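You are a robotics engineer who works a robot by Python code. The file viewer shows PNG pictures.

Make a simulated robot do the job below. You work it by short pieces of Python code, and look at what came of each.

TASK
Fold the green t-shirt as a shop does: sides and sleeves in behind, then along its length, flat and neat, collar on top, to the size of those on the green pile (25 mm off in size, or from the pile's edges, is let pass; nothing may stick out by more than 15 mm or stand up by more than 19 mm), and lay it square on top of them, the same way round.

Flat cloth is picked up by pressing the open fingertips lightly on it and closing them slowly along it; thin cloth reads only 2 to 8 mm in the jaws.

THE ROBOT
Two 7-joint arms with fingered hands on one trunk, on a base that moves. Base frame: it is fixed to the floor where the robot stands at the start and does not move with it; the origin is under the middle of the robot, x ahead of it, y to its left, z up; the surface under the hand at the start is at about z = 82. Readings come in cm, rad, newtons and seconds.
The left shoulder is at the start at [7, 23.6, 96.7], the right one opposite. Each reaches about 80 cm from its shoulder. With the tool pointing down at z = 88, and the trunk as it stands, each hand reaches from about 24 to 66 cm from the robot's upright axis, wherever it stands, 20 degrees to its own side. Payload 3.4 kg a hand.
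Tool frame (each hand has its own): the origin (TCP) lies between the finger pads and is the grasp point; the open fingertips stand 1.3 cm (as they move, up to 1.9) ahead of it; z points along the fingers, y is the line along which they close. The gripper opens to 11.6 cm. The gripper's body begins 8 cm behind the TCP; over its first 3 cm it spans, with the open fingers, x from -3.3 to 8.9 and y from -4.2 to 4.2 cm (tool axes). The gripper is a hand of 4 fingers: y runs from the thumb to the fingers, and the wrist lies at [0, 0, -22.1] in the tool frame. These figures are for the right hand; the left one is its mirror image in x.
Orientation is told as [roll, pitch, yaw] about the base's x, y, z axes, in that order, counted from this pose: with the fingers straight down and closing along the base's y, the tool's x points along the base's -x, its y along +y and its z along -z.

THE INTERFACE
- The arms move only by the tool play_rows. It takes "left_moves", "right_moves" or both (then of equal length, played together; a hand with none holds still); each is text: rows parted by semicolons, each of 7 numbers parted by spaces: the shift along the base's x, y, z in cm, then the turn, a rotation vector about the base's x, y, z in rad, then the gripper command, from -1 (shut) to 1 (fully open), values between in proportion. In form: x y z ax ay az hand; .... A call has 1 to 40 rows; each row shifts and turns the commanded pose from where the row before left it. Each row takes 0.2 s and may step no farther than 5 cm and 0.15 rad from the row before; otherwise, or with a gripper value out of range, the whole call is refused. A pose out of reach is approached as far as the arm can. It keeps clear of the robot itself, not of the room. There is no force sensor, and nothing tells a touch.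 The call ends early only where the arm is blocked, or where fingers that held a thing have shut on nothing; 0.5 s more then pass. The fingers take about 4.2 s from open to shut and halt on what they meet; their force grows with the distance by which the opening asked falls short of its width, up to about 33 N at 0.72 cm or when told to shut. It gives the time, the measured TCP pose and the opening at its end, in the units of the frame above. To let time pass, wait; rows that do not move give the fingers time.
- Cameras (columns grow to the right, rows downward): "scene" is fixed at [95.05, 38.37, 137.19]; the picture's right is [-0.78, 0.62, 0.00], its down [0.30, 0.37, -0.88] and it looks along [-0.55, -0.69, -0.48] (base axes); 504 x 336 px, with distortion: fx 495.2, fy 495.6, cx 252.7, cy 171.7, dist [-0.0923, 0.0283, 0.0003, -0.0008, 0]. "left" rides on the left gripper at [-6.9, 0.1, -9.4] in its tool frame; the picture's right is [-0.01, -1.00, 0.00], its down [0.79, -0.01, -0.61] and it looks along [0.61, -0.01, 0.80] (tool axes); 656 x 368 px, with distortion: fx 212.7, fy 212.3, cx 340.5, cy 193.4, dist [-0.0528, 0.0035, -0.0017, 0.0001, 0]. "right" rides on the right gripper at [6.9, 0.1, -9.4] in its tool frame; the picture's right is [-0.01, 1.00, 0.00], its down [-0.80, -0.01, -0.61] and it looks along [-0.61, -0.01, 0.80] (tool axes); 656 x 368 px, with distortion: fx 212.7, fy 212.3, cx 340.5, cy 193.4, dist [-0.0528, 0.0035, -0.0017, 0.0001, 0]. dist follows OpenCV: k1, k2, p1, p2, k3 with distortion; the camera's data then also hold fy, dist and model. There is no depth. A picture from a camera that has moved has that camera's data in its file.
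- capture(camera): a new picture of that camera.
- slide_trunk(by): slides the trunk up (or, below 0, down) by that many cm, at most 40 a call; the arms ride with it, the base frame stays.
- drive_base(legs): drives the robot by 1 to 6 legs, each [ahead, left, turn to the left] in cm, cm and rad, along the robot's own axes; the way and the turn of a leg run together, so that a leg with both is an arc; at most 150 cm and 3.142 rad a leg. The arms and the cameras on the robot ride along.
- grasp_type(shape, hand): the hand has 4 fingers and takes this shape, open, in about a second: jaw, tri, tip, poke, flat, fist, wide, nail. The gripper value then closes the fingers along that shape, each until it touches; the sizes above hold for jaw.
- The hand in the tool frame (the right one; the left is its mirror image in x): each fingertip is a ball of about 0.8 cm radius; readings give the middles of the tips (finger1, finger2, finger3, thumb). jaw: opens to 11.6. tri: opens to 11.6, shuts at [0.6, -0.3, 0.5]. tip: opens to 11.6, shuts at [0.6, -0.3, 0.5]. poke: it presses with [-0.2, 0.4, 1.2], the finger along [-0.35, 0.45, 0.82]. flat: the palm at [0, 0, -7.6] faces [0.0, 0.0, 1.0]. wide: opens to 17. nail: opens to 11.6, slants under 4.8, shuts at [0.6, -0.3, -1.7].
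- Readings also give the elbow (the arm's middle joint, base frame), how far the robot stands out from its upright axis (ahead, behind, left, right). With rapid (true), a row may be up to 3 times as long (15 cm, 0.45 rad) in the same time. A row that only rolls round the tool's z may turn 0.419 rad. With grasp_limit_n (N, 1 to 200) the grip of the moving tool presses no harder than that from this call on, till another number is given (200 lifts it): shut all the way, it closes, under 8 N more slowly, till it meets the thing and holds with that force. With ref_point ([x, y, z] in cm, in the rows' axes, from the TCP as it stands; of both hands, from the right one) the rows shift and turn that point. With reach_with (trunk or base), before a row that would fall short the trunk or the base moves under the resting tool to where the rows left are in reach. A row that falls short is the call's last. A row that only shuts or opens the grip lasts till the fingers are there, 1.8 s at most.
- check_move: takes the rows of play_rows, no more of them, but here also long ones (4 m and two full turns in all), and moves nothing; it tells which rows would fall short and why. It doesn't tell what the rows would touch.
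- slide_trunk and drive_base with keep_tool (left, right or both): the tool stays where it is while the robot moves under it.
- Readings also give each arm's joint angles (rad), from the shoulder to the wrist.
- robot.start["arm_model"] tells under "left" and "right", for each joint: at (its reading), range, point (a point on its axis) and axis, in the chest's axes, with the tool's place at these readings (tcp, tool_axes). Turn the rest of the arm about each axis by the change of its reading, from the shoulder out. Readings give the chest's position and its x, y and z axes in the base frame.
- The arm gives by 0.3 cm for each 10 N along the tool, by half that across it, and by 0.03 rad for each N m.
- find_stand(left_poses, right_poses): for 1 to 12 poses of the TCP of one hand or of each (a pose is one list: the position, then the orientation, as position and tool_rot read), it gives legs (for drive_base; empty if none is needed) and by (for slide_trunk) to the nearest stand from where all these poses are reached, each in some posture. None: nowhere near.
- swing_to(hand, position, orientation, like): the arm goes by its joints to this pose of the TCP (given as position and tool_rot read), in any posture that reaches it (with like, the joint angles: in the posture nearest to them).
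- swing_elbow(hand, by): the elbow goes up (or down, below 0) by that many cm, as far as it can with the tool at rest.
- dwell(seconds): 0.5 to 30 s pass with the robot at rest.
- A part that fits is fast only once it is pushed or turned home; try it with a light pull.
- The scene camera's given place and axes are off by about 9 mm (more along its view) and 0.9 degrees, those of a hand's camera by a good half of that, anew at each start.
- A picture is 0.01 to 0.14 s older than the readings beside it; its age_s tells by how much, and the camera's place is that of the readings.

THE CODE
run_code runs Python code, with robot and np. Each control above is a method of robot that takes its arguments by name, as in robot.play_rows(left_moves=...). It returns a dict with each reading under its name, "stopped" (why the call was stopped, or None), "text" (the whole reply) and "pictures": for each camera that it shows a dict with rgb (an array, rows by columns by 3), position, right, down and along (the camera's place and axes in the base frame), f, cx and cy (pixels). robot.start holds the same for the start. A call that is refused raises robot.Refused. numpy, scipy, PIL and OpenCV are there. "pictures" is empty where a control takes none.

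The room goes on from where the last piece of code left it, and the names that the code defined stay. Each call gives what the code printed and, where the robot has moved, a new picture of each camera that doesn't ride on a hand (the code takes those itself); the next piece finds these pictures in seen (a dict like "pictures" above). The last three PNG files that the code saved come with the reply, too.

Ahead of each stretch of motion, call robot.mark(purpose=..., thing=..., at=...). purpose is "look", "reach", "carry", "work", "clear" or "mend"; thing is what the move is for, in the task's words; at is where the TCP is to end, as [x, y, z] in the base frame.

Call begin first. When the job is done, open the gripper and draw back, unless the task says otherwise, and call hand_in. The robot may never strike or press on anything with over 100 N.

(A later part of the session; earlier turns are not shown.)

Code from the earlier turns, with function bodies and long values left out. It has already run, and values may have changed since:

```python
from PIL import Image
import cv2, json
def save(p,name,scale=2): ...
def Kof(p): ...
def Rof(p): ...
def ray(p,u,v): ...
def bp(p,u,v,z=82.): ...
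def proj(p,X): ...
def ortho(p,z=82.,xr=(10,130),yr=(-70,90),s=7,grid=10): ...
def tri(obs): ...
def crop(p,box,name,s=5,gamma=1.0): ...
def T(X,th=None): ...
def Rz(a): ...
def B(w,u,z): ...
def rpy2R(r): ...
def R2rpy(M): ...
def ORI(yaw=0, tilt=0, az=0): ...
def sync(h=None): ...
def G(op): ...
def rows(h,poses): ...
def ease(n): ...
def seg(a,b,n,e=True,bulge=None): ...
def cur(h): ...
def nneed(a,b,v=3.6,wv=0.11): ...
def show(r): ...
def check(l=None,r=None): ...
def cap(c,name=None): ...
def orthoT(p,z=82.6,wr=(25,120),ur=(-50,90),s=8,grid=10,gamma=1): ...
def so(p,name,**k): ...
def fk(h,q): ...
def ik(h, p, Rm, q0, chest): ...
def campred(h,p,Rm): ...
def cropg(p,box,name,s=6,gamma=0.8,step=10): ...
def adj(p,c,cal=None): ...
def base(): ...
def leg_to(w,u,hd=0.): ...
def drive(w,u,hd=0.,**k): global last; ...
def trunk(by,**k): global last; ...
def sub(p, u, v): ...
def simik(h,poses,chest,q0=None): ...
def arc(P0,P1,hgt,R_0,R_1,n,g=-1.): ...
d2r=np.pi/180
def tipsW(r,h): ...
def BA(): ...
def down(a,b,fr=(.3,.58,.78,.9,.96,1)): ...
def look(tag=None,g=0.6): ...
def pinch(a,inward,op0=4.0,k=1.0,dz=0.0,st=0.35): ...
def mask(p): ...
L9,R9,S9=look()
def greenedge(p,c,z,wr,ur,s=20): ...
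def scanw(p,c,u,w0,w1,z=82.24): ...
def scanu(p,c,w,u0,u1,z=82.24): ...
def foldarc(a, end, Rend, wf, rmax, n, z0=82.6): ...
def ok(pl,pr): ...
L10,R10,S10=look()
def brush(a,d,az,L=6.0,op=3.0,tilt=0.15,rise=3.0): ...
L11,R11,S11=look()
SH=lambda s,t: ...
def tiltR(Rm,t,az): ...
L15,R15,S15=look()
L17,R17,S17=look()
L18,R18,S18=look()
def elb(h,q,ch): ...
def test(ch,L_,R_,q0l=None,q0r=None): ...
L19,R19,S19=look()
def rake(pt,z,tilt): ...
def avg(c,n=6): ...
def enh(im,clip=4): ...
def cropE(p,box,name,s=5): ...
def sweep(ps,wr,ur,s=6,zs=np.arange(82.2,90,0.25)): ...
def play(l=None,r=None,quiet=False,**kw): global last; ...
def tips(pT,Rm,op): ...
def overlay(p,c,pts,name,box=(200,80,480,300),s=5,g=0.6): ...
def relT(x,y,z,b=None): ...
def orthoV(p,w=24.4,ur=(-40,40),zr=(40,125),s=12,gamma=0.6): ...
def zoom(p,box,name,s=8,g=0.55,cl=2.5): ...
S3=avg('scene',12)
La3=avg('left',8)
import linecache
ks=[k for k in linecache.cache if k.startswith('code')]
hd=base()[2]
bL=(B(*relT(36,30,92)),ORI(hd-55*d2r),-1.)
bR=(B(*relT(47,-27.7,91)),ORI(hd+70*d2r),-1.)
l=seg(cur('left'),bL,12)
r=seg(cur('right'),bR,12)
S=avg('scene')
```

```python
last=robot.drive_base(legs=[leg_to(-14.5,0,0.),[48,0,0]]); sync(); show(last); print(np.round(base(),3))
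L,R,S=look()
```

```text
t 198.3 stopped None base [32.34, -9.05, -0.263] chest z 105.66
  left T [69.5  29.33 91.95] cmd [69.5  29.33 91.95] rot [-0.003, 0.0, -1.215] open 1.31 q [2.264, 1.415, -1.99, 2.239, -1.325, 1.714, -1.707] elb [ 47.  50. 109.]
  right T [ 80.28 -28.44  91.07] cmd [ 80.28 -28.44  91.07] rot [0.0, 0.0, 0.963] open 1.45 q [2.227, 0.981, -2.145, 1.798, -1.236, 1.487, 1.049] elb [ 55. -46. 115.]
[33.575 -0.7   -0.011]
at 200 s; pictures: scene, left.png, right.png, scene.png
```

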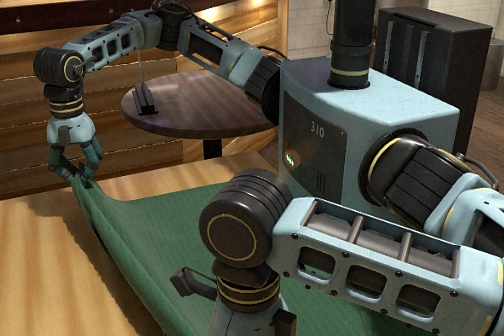

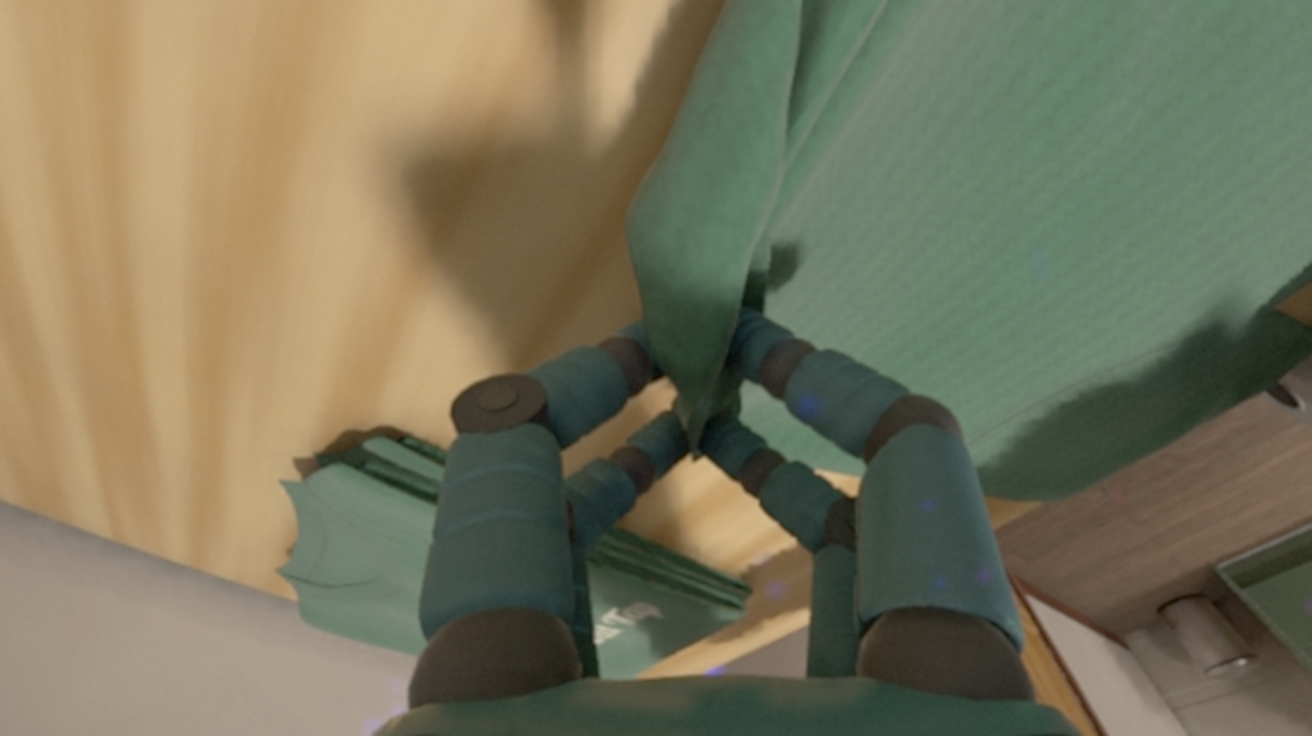

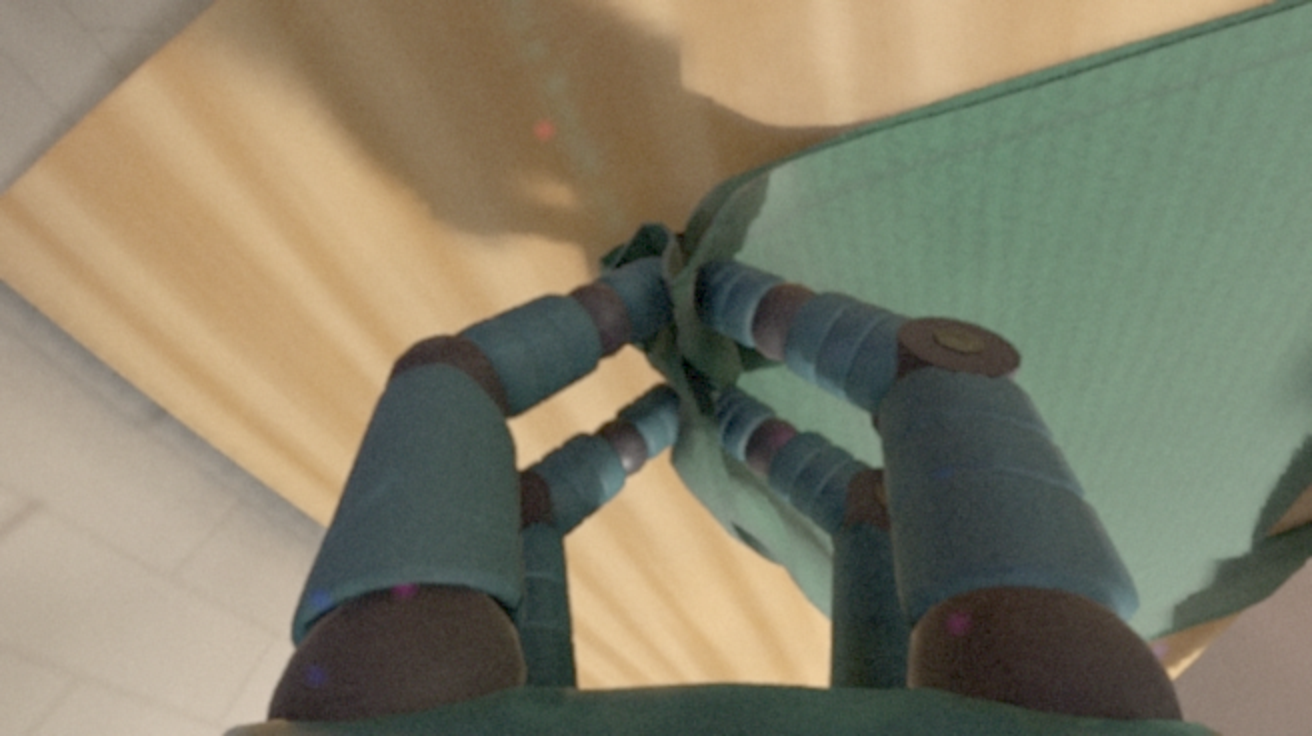

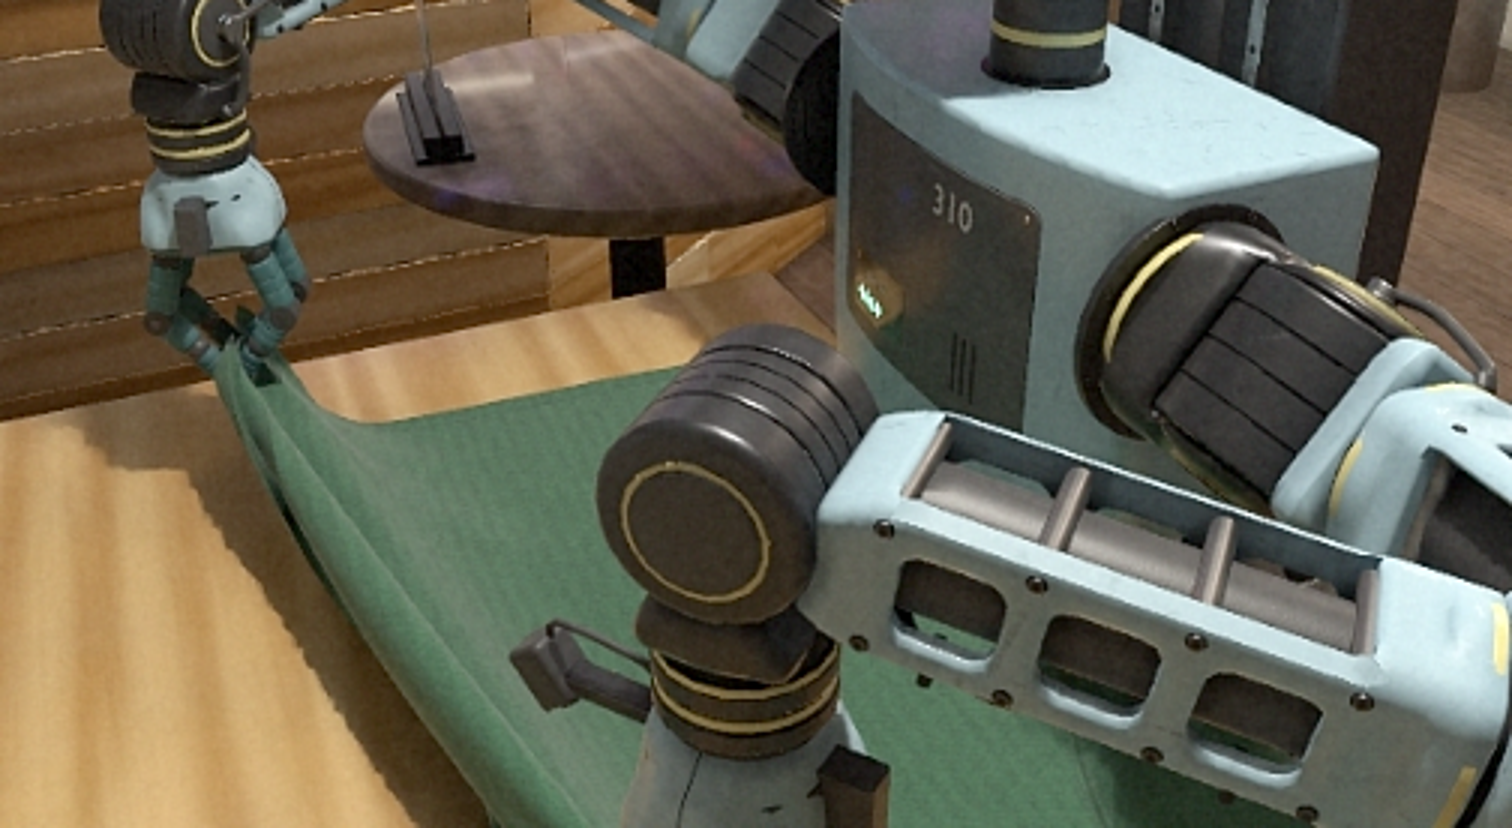

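```python
a,b=cur('left'),cur('right')
bL=(B(82.5,29.3,85.0),a[1],-1.); bR=(B(93.0,-28.4,84.6),ORI(85*d2r),-1.)
l=seg(a,bL,10,bulge=[0,0,1]); r=seg(b,bR,10,bulge=[0,0,1])
ok(l,r); play(l,r)
L,R,S=look()
so(adj(R,'right'),'o.png',z=82.3,wr=(30,105),ur=(-45,50),s=10,gamma=0.6)
```

```text
t 202.5 stopped None base [32.09, -8.87, -0.259] chest z 105.71
  left T [82.35 29.32 85.01] cmd [82.5 29.3 85. ] rot [-0.002, -0.002, -1.216] open 1.31 q [1.991, 1.028, -2.054, 1.721, -1.375, 1.422, -1.901] elb [ 56.  45. 111.]
  right T [ 92.85 -28.29  84.59] cmd [ 93.  -28.4  84.6] rot [-0.002, 0.0, 1.229] open 1.45 q [1.855, 0.588, -2.066, 1.086, -1.204, 1.391, 0.489] elb [ 64. -37. 111.]
at 202 s; pictures: scene, right.png, scene.png, o.png
```

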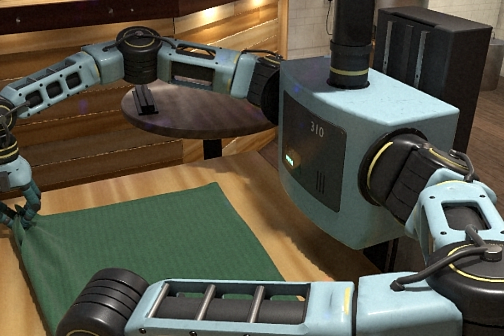

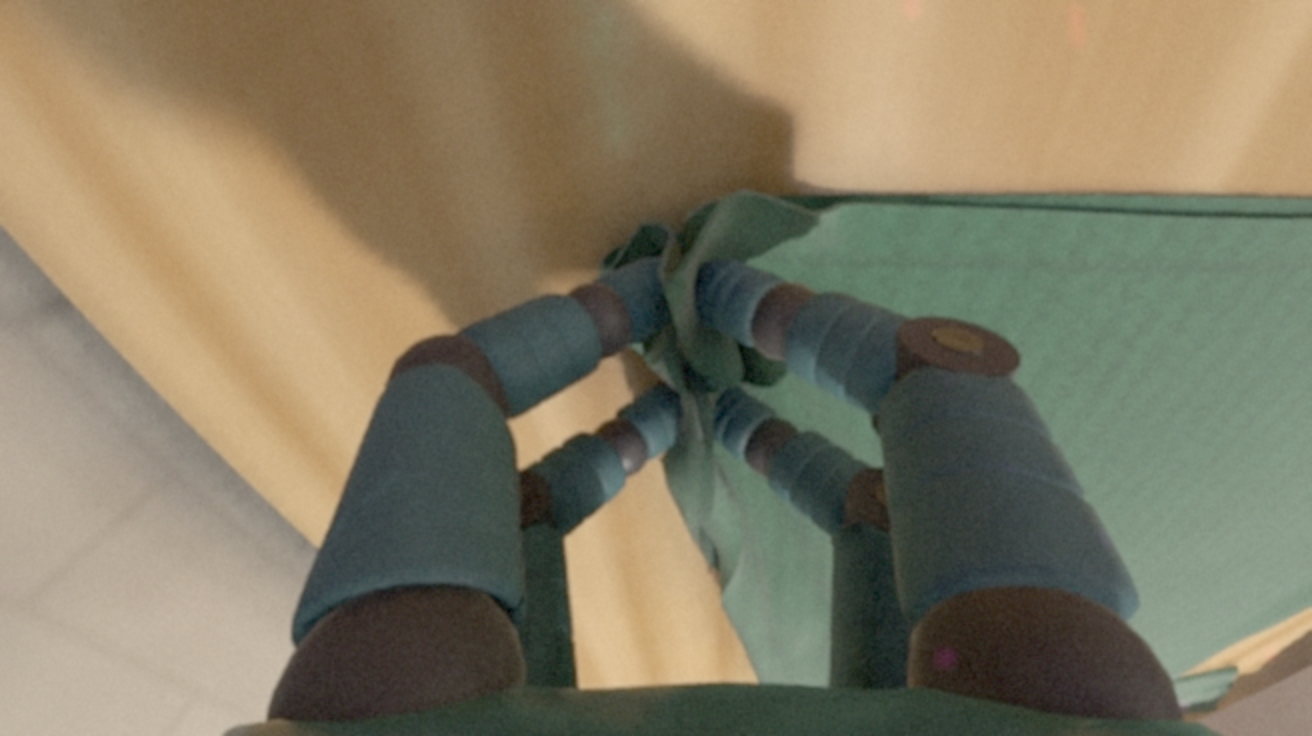

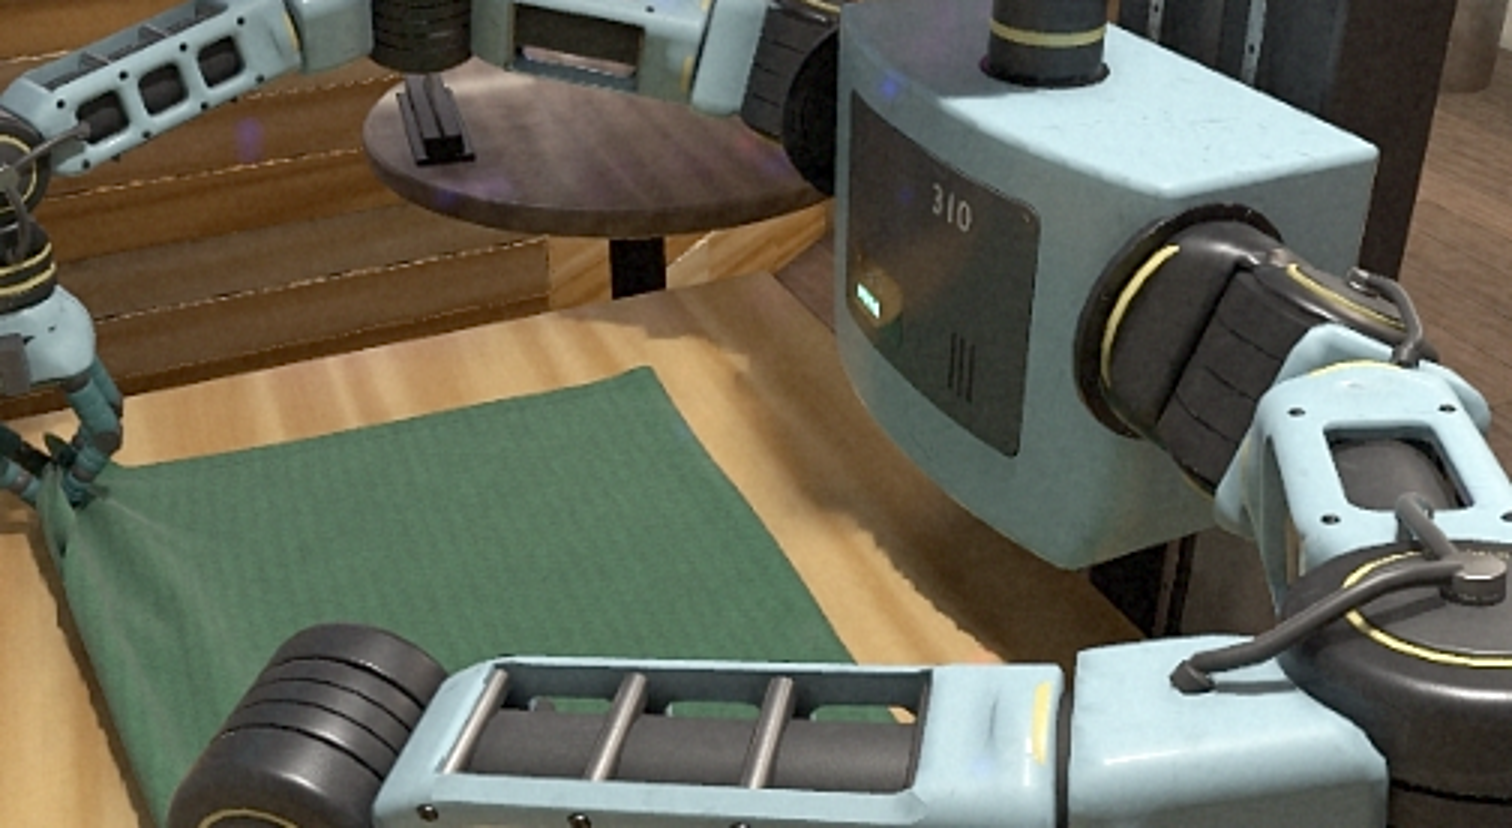

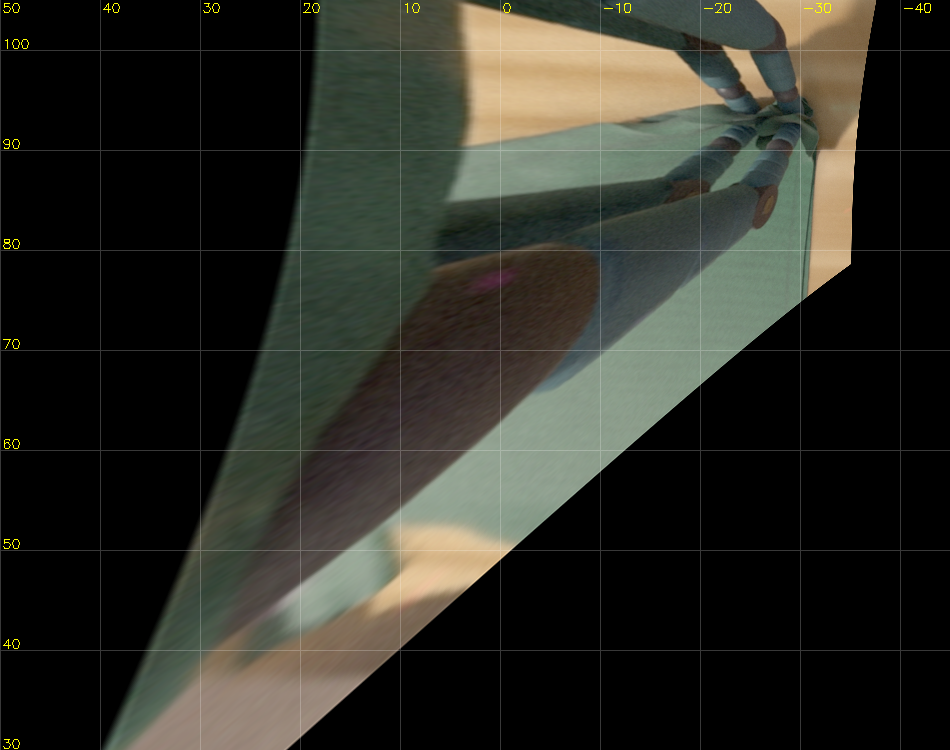

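```python
La=avg('left'); S=avg('scene')
so(adj(La,'left'),'o.png',z=82.3,wr=(30,105),ur=(-15,60),s=12,gamma=0.6)
so(adj(S,'scene'),'o2.png',z=82.3,wr=(30,105),ur=(-45,25),s=12,gamma=0.7)
crop(La,(0,0,656,368),'left.png',2,0.6)
```

```text
at 202 s; pictures: o.png, o2.png, left.png
```

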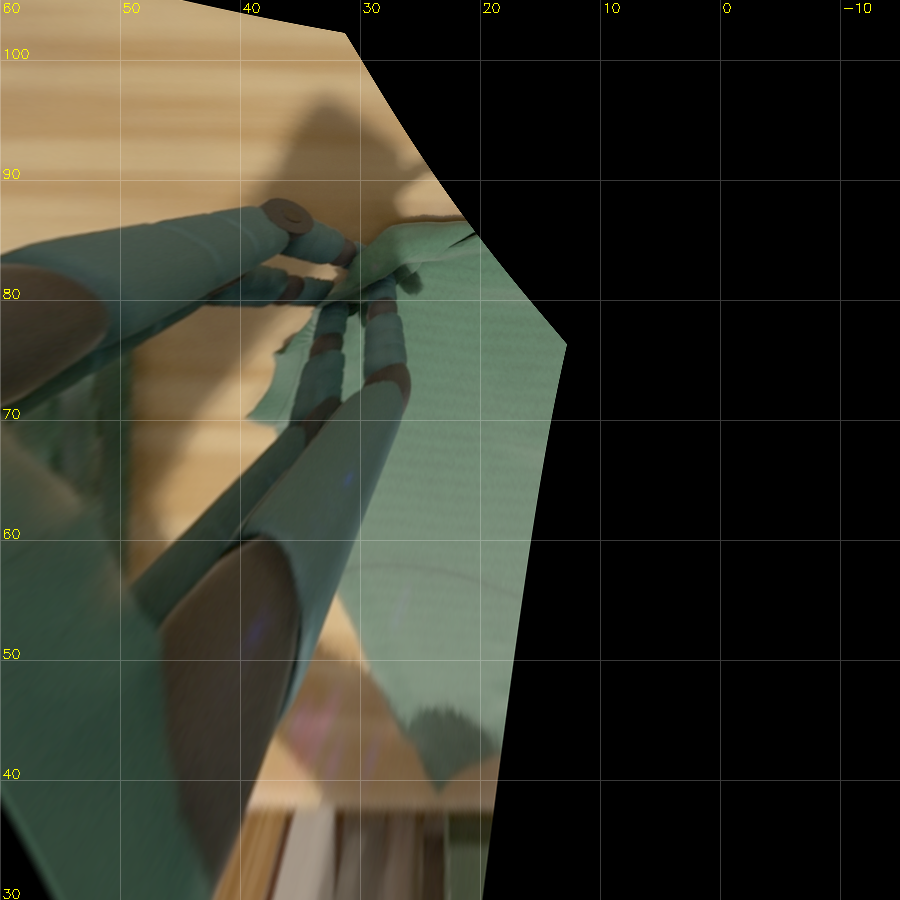

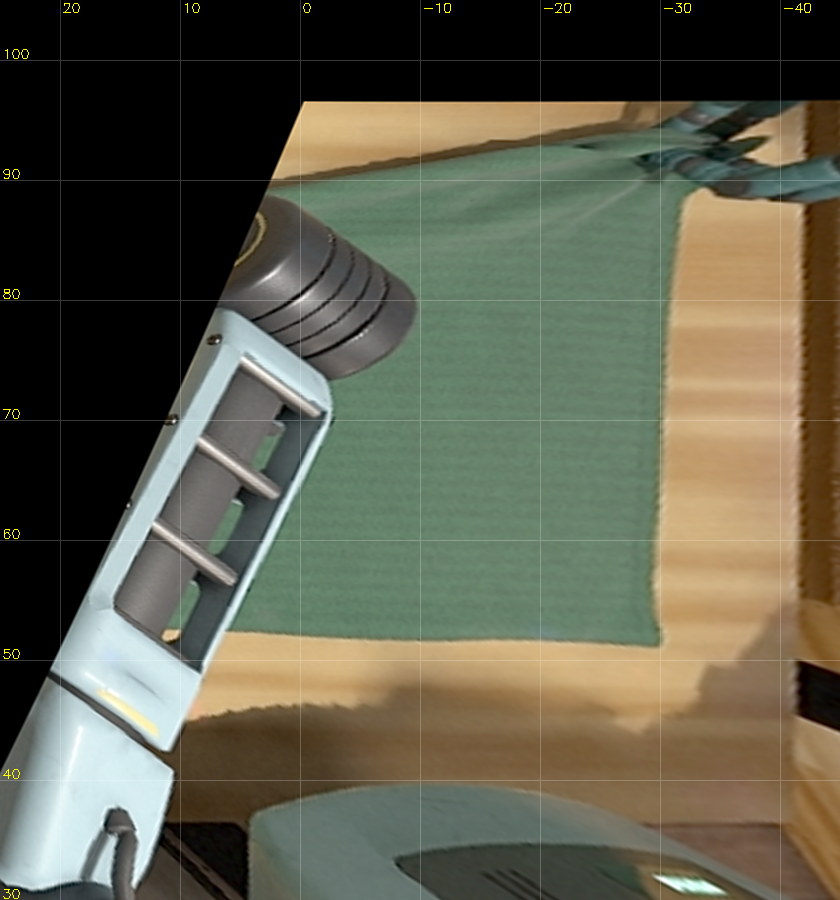

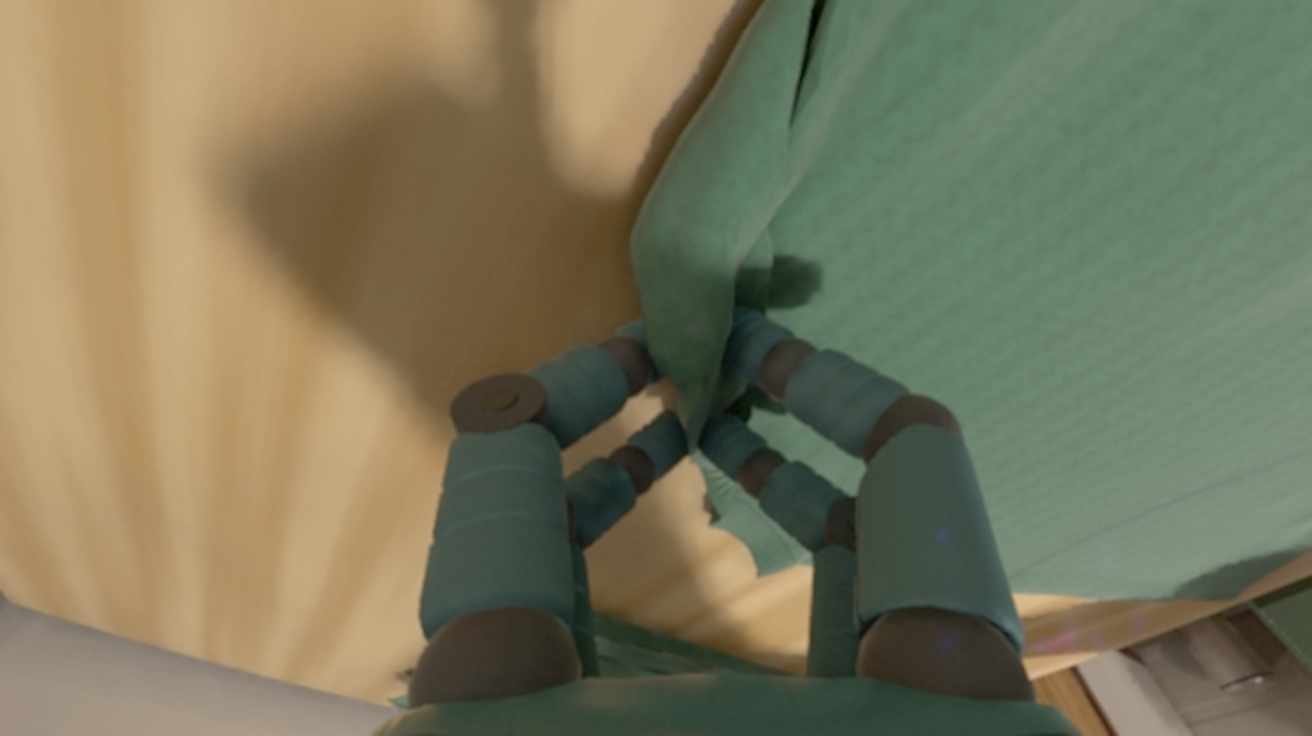

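```python
def sheet(ps,name,cols=2,s=1.2,g=0.6):
    ims=[cv2.resize((255*(p['rgb']/255.)**g).astype('u1'),(int(656*s),int(368*s)),interpolation=cv2.INTER_CUBIC) for p in ps]
    while len(ims)%cols: ims.append(np.zeros_like(ims[0]))
    Image.fromarray(np.vstack([np.hstack(ims[i:i+cols]) for i in range(0,len(ims),cols)])).save(name)
sheet([L9,R9,L10,R10,L11,R11],'a.png')
sheet([L15,R15,L17,R17,L18,R18],'b.png')
sheet([S18,S19,L19,R19],'c.png')
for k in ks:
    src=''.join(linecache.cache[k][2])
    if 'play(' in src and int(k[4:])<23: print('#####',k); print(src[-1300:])
```

```text
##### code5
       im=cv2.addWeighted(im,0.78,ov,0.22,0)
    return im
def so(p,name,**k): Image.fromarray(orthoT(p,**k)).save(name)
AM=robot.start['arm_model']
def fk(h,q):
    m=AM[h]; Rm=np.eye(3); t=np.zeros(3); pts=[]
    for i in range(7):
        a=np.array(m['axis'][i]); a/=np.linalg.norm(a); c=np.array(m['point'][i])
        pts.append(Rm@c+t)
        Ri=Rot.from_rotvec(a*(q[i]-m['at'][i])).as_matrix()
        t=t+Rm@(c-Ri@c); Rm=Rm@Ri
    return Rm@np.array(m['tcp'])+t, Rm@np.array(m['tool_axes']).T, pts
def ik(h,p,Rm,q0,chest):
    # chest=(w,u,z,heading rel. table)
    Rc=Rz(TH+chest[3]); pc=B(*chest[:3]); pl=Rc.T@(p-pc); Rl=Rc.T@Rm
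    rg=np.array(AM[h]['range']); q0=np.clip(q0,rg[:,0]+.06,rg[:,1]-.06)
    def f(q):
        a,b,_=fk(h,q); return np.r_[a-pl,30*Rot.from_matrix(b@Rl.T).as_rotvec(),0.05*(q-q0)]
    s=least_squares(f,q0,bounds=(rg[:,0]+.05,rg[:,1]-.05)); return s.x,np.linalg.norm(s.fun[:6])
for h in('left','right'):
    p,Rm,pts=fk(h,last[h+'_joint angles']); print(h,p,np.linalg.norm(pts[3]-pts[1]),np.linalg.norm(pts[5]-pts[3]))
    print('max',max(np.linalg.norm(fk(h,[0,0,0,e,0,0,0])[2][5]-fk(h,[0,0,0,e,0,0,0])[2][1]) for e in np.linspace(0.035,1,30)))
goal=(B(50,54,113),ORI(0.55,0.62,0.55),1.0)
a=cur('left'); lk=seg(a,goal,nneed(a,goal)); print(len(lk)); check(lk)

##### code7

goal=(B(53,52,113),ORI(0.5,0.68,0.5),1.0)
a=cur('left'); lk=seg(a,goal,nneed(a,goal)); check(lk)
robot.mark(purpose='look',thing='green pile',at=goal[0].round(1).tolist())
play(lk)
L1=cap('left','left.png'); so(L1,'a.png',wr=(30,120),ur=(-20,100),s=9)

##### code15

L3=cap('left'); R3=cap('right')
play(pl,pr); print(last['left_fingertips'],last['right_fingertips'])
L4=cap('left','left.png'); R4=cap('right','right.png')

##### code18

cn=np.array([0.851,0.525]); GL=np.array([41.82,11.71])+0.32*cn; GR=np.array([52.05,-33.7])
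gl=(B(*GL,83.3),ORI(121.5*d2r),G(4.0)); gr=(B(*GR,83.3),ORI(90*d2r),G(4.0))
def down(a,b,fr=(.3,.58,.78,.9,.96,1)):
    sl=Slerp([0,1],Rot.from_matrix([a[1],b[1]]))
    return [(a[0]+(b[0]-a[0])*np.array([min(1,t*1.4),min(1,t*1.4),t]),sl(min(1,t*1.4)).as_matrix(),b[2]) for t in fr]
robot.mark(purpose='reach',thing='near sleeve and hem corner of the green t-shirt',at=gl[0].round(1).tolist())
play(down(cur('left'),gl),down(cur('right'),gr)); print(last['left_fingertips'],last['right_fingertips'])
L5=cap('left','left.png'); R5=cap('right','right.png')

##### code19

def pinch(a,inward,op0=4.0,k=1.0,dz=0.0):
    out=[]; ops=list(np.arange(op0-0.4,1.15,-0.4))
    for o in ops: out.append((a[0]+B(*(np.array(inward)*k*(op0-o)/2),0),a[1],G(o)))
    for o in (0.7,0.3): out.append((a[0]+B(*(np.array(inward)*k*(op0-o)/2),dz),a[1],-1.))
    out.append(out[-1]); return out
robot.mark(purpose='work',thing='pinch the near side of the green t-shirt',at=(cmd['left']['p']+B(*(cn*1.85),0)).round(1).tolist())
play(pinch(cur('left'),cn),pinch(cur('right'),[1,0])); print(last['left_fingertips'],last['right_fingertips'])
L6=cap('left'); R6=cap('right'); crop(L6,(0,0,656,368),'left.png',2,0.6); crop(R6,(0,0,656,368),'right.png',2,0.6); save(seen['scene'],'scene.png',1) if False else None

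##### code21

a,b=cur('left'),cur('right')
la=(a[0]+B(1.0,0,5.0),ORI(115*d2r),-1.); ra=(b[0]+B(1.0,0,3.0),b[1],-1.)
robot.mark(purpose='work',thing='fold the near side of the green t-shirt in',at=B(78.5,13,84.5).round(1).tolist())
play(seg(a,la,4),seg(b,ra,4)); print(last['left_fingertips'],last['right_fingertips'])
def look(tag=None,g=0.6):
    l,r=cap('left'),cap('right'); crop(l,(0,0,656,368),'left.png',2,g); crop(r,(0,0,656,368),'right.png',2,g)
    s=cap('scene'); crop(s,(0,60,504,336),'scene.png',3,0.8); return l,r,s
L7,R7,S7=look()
at 202 s; pictures: a.png, b.png, c.png
```

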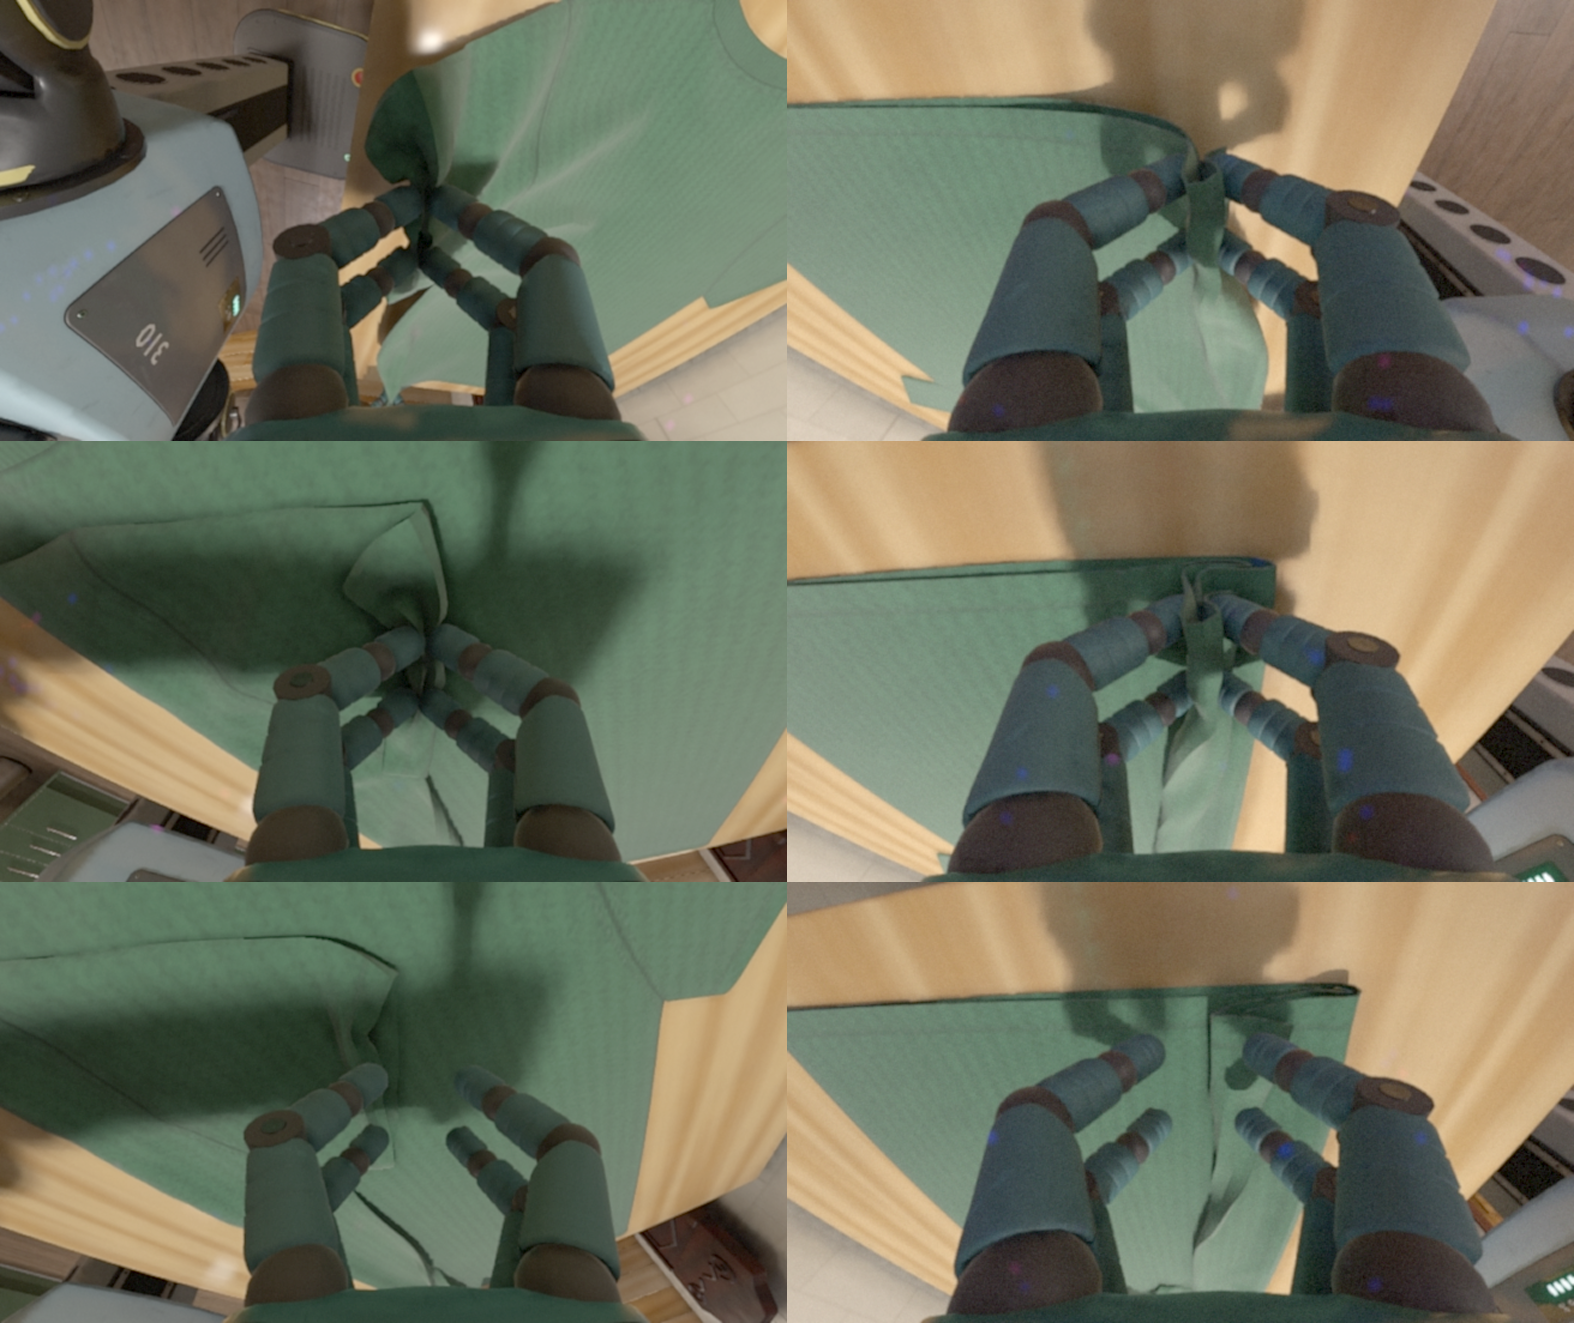

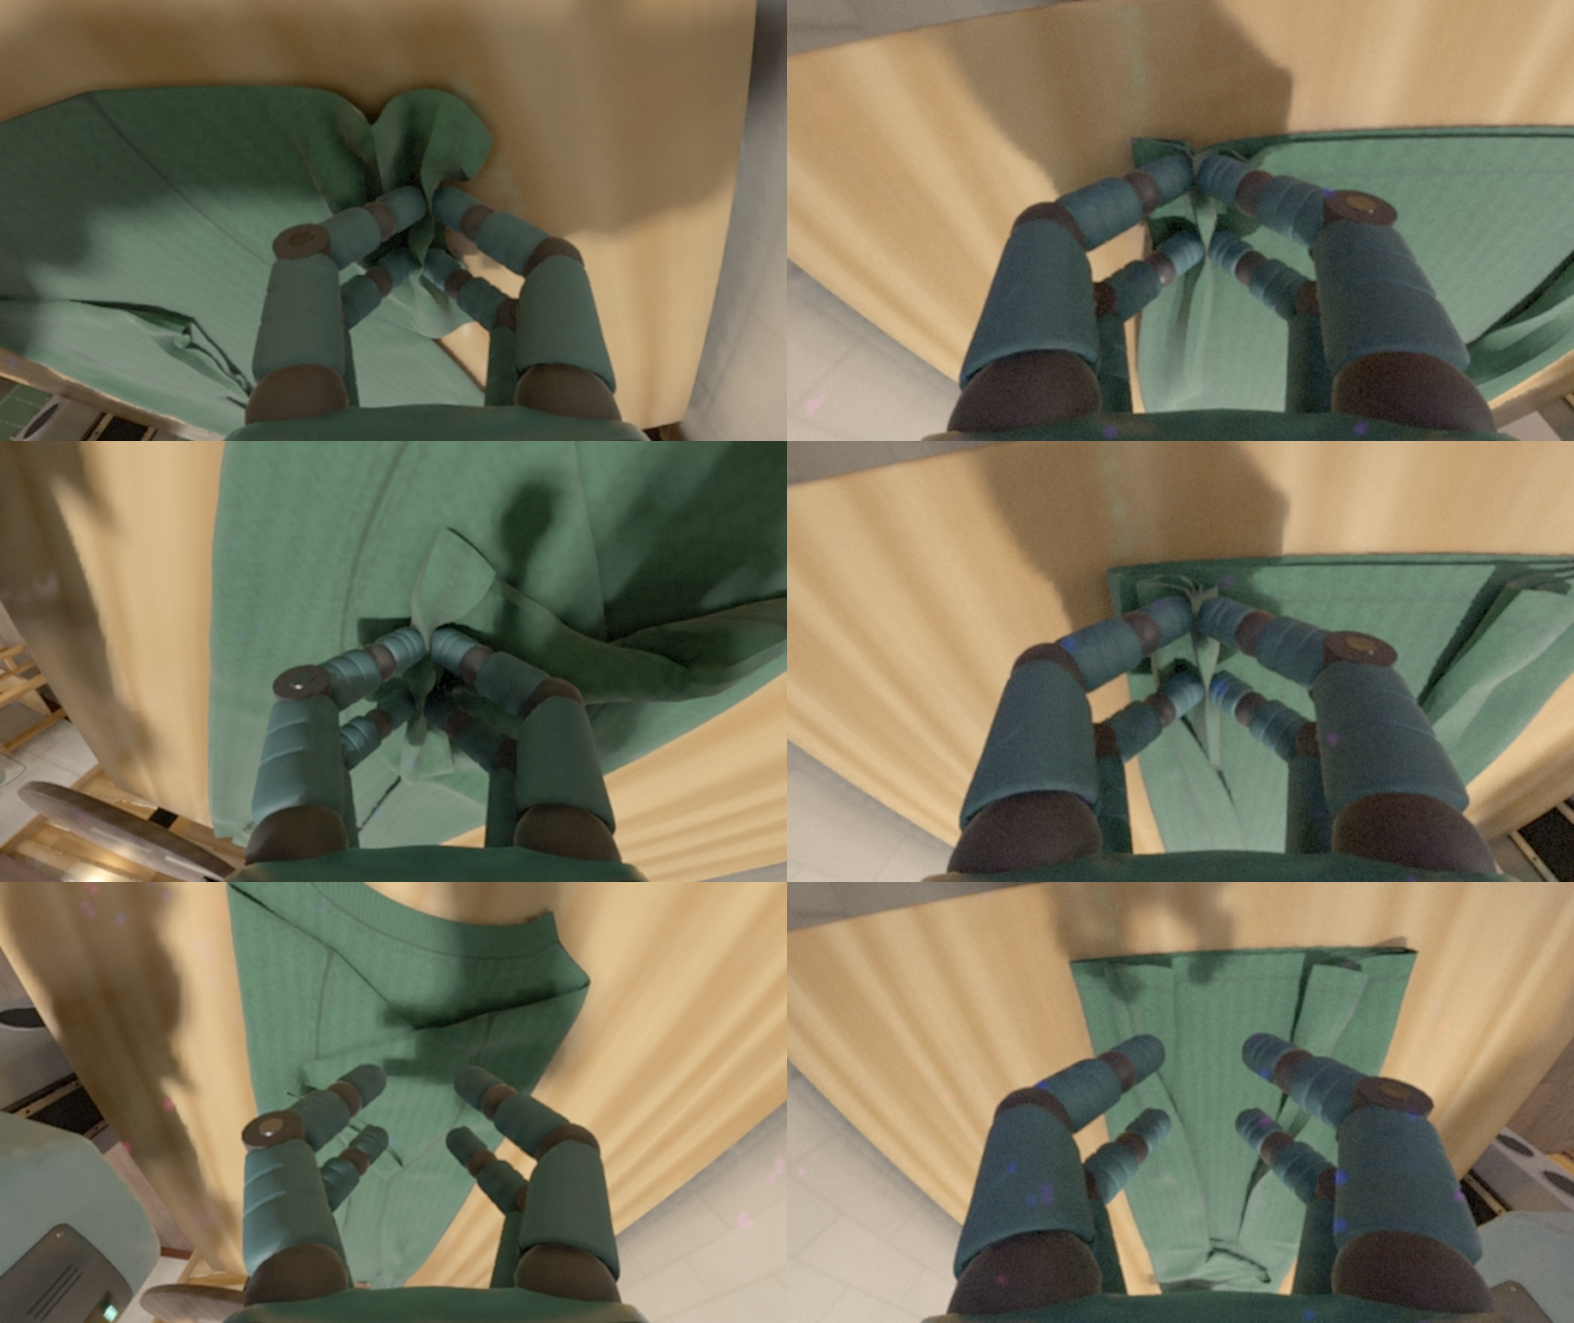

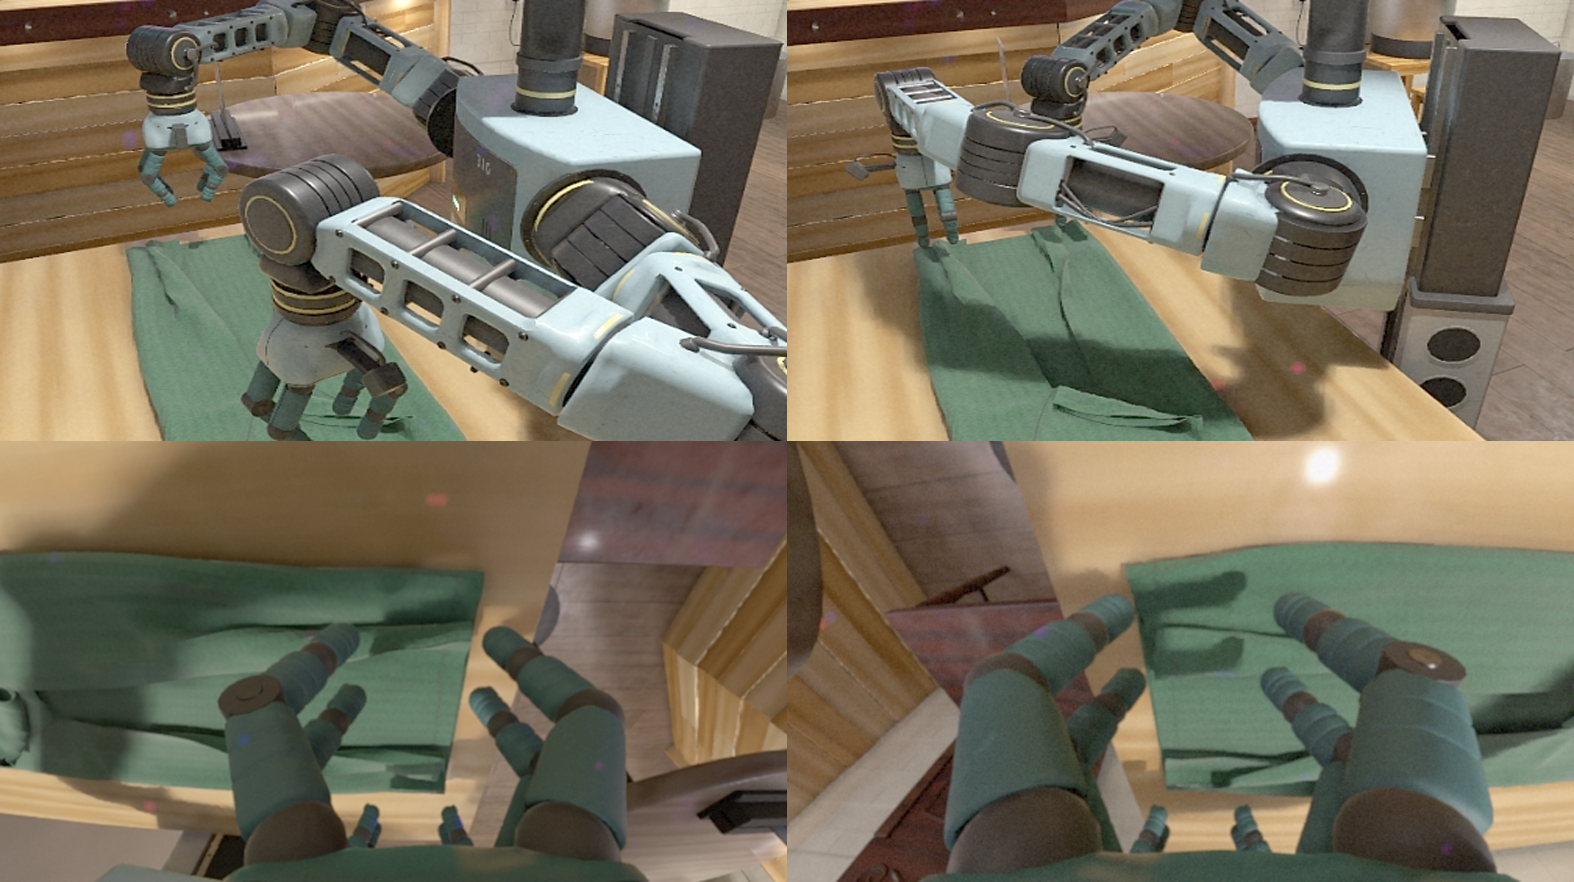

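```python
a,b=cur('left'),cur('right')
robot.mark(purpose='clear',thing='green t-shirt',at=list(B(80,28,94)))
l=[(a[0],a[1],G(5.0))]; r=[(b[0],b[1],G(5.0))]
l+=[(a[0]+[0,0,z],a[1],G(5.0)) for z in (0.6,2.0,4.0,6.0)]; r+=[(b[0]+[0,0,z],b[1],G(5.0)) for z in (0.6,2.0,4.0,6.0)]
ok(l,r); play(l,r)
L,R,S=look()
```

```text
t 205.3 stopped None base [32.09, -8.87, -0.259] chest z 105.71
  left T [82.4  29.25 91.05] cmd [82.5 29.3 91. ] rot [-0.002, -0.002, -1.216] open 5.03 q [2.073, 1.018, -1.981, 1.688, -1.312, 1.564, -1.915] elb [ 56.  45. 113.]
  right T [ 92.87 -28.37  90.63] cmd [ 93.  -28.4  90.6] rot [-0.004, 0.002, 1.231] open 5.08 q [1.943, 0.578, -2.028, 1.047, -1.183, 1.515, 0.471] elb [ 63. -37. 113.]
at 205 s; pictures: scene, left.png, right.png, scene.png
```

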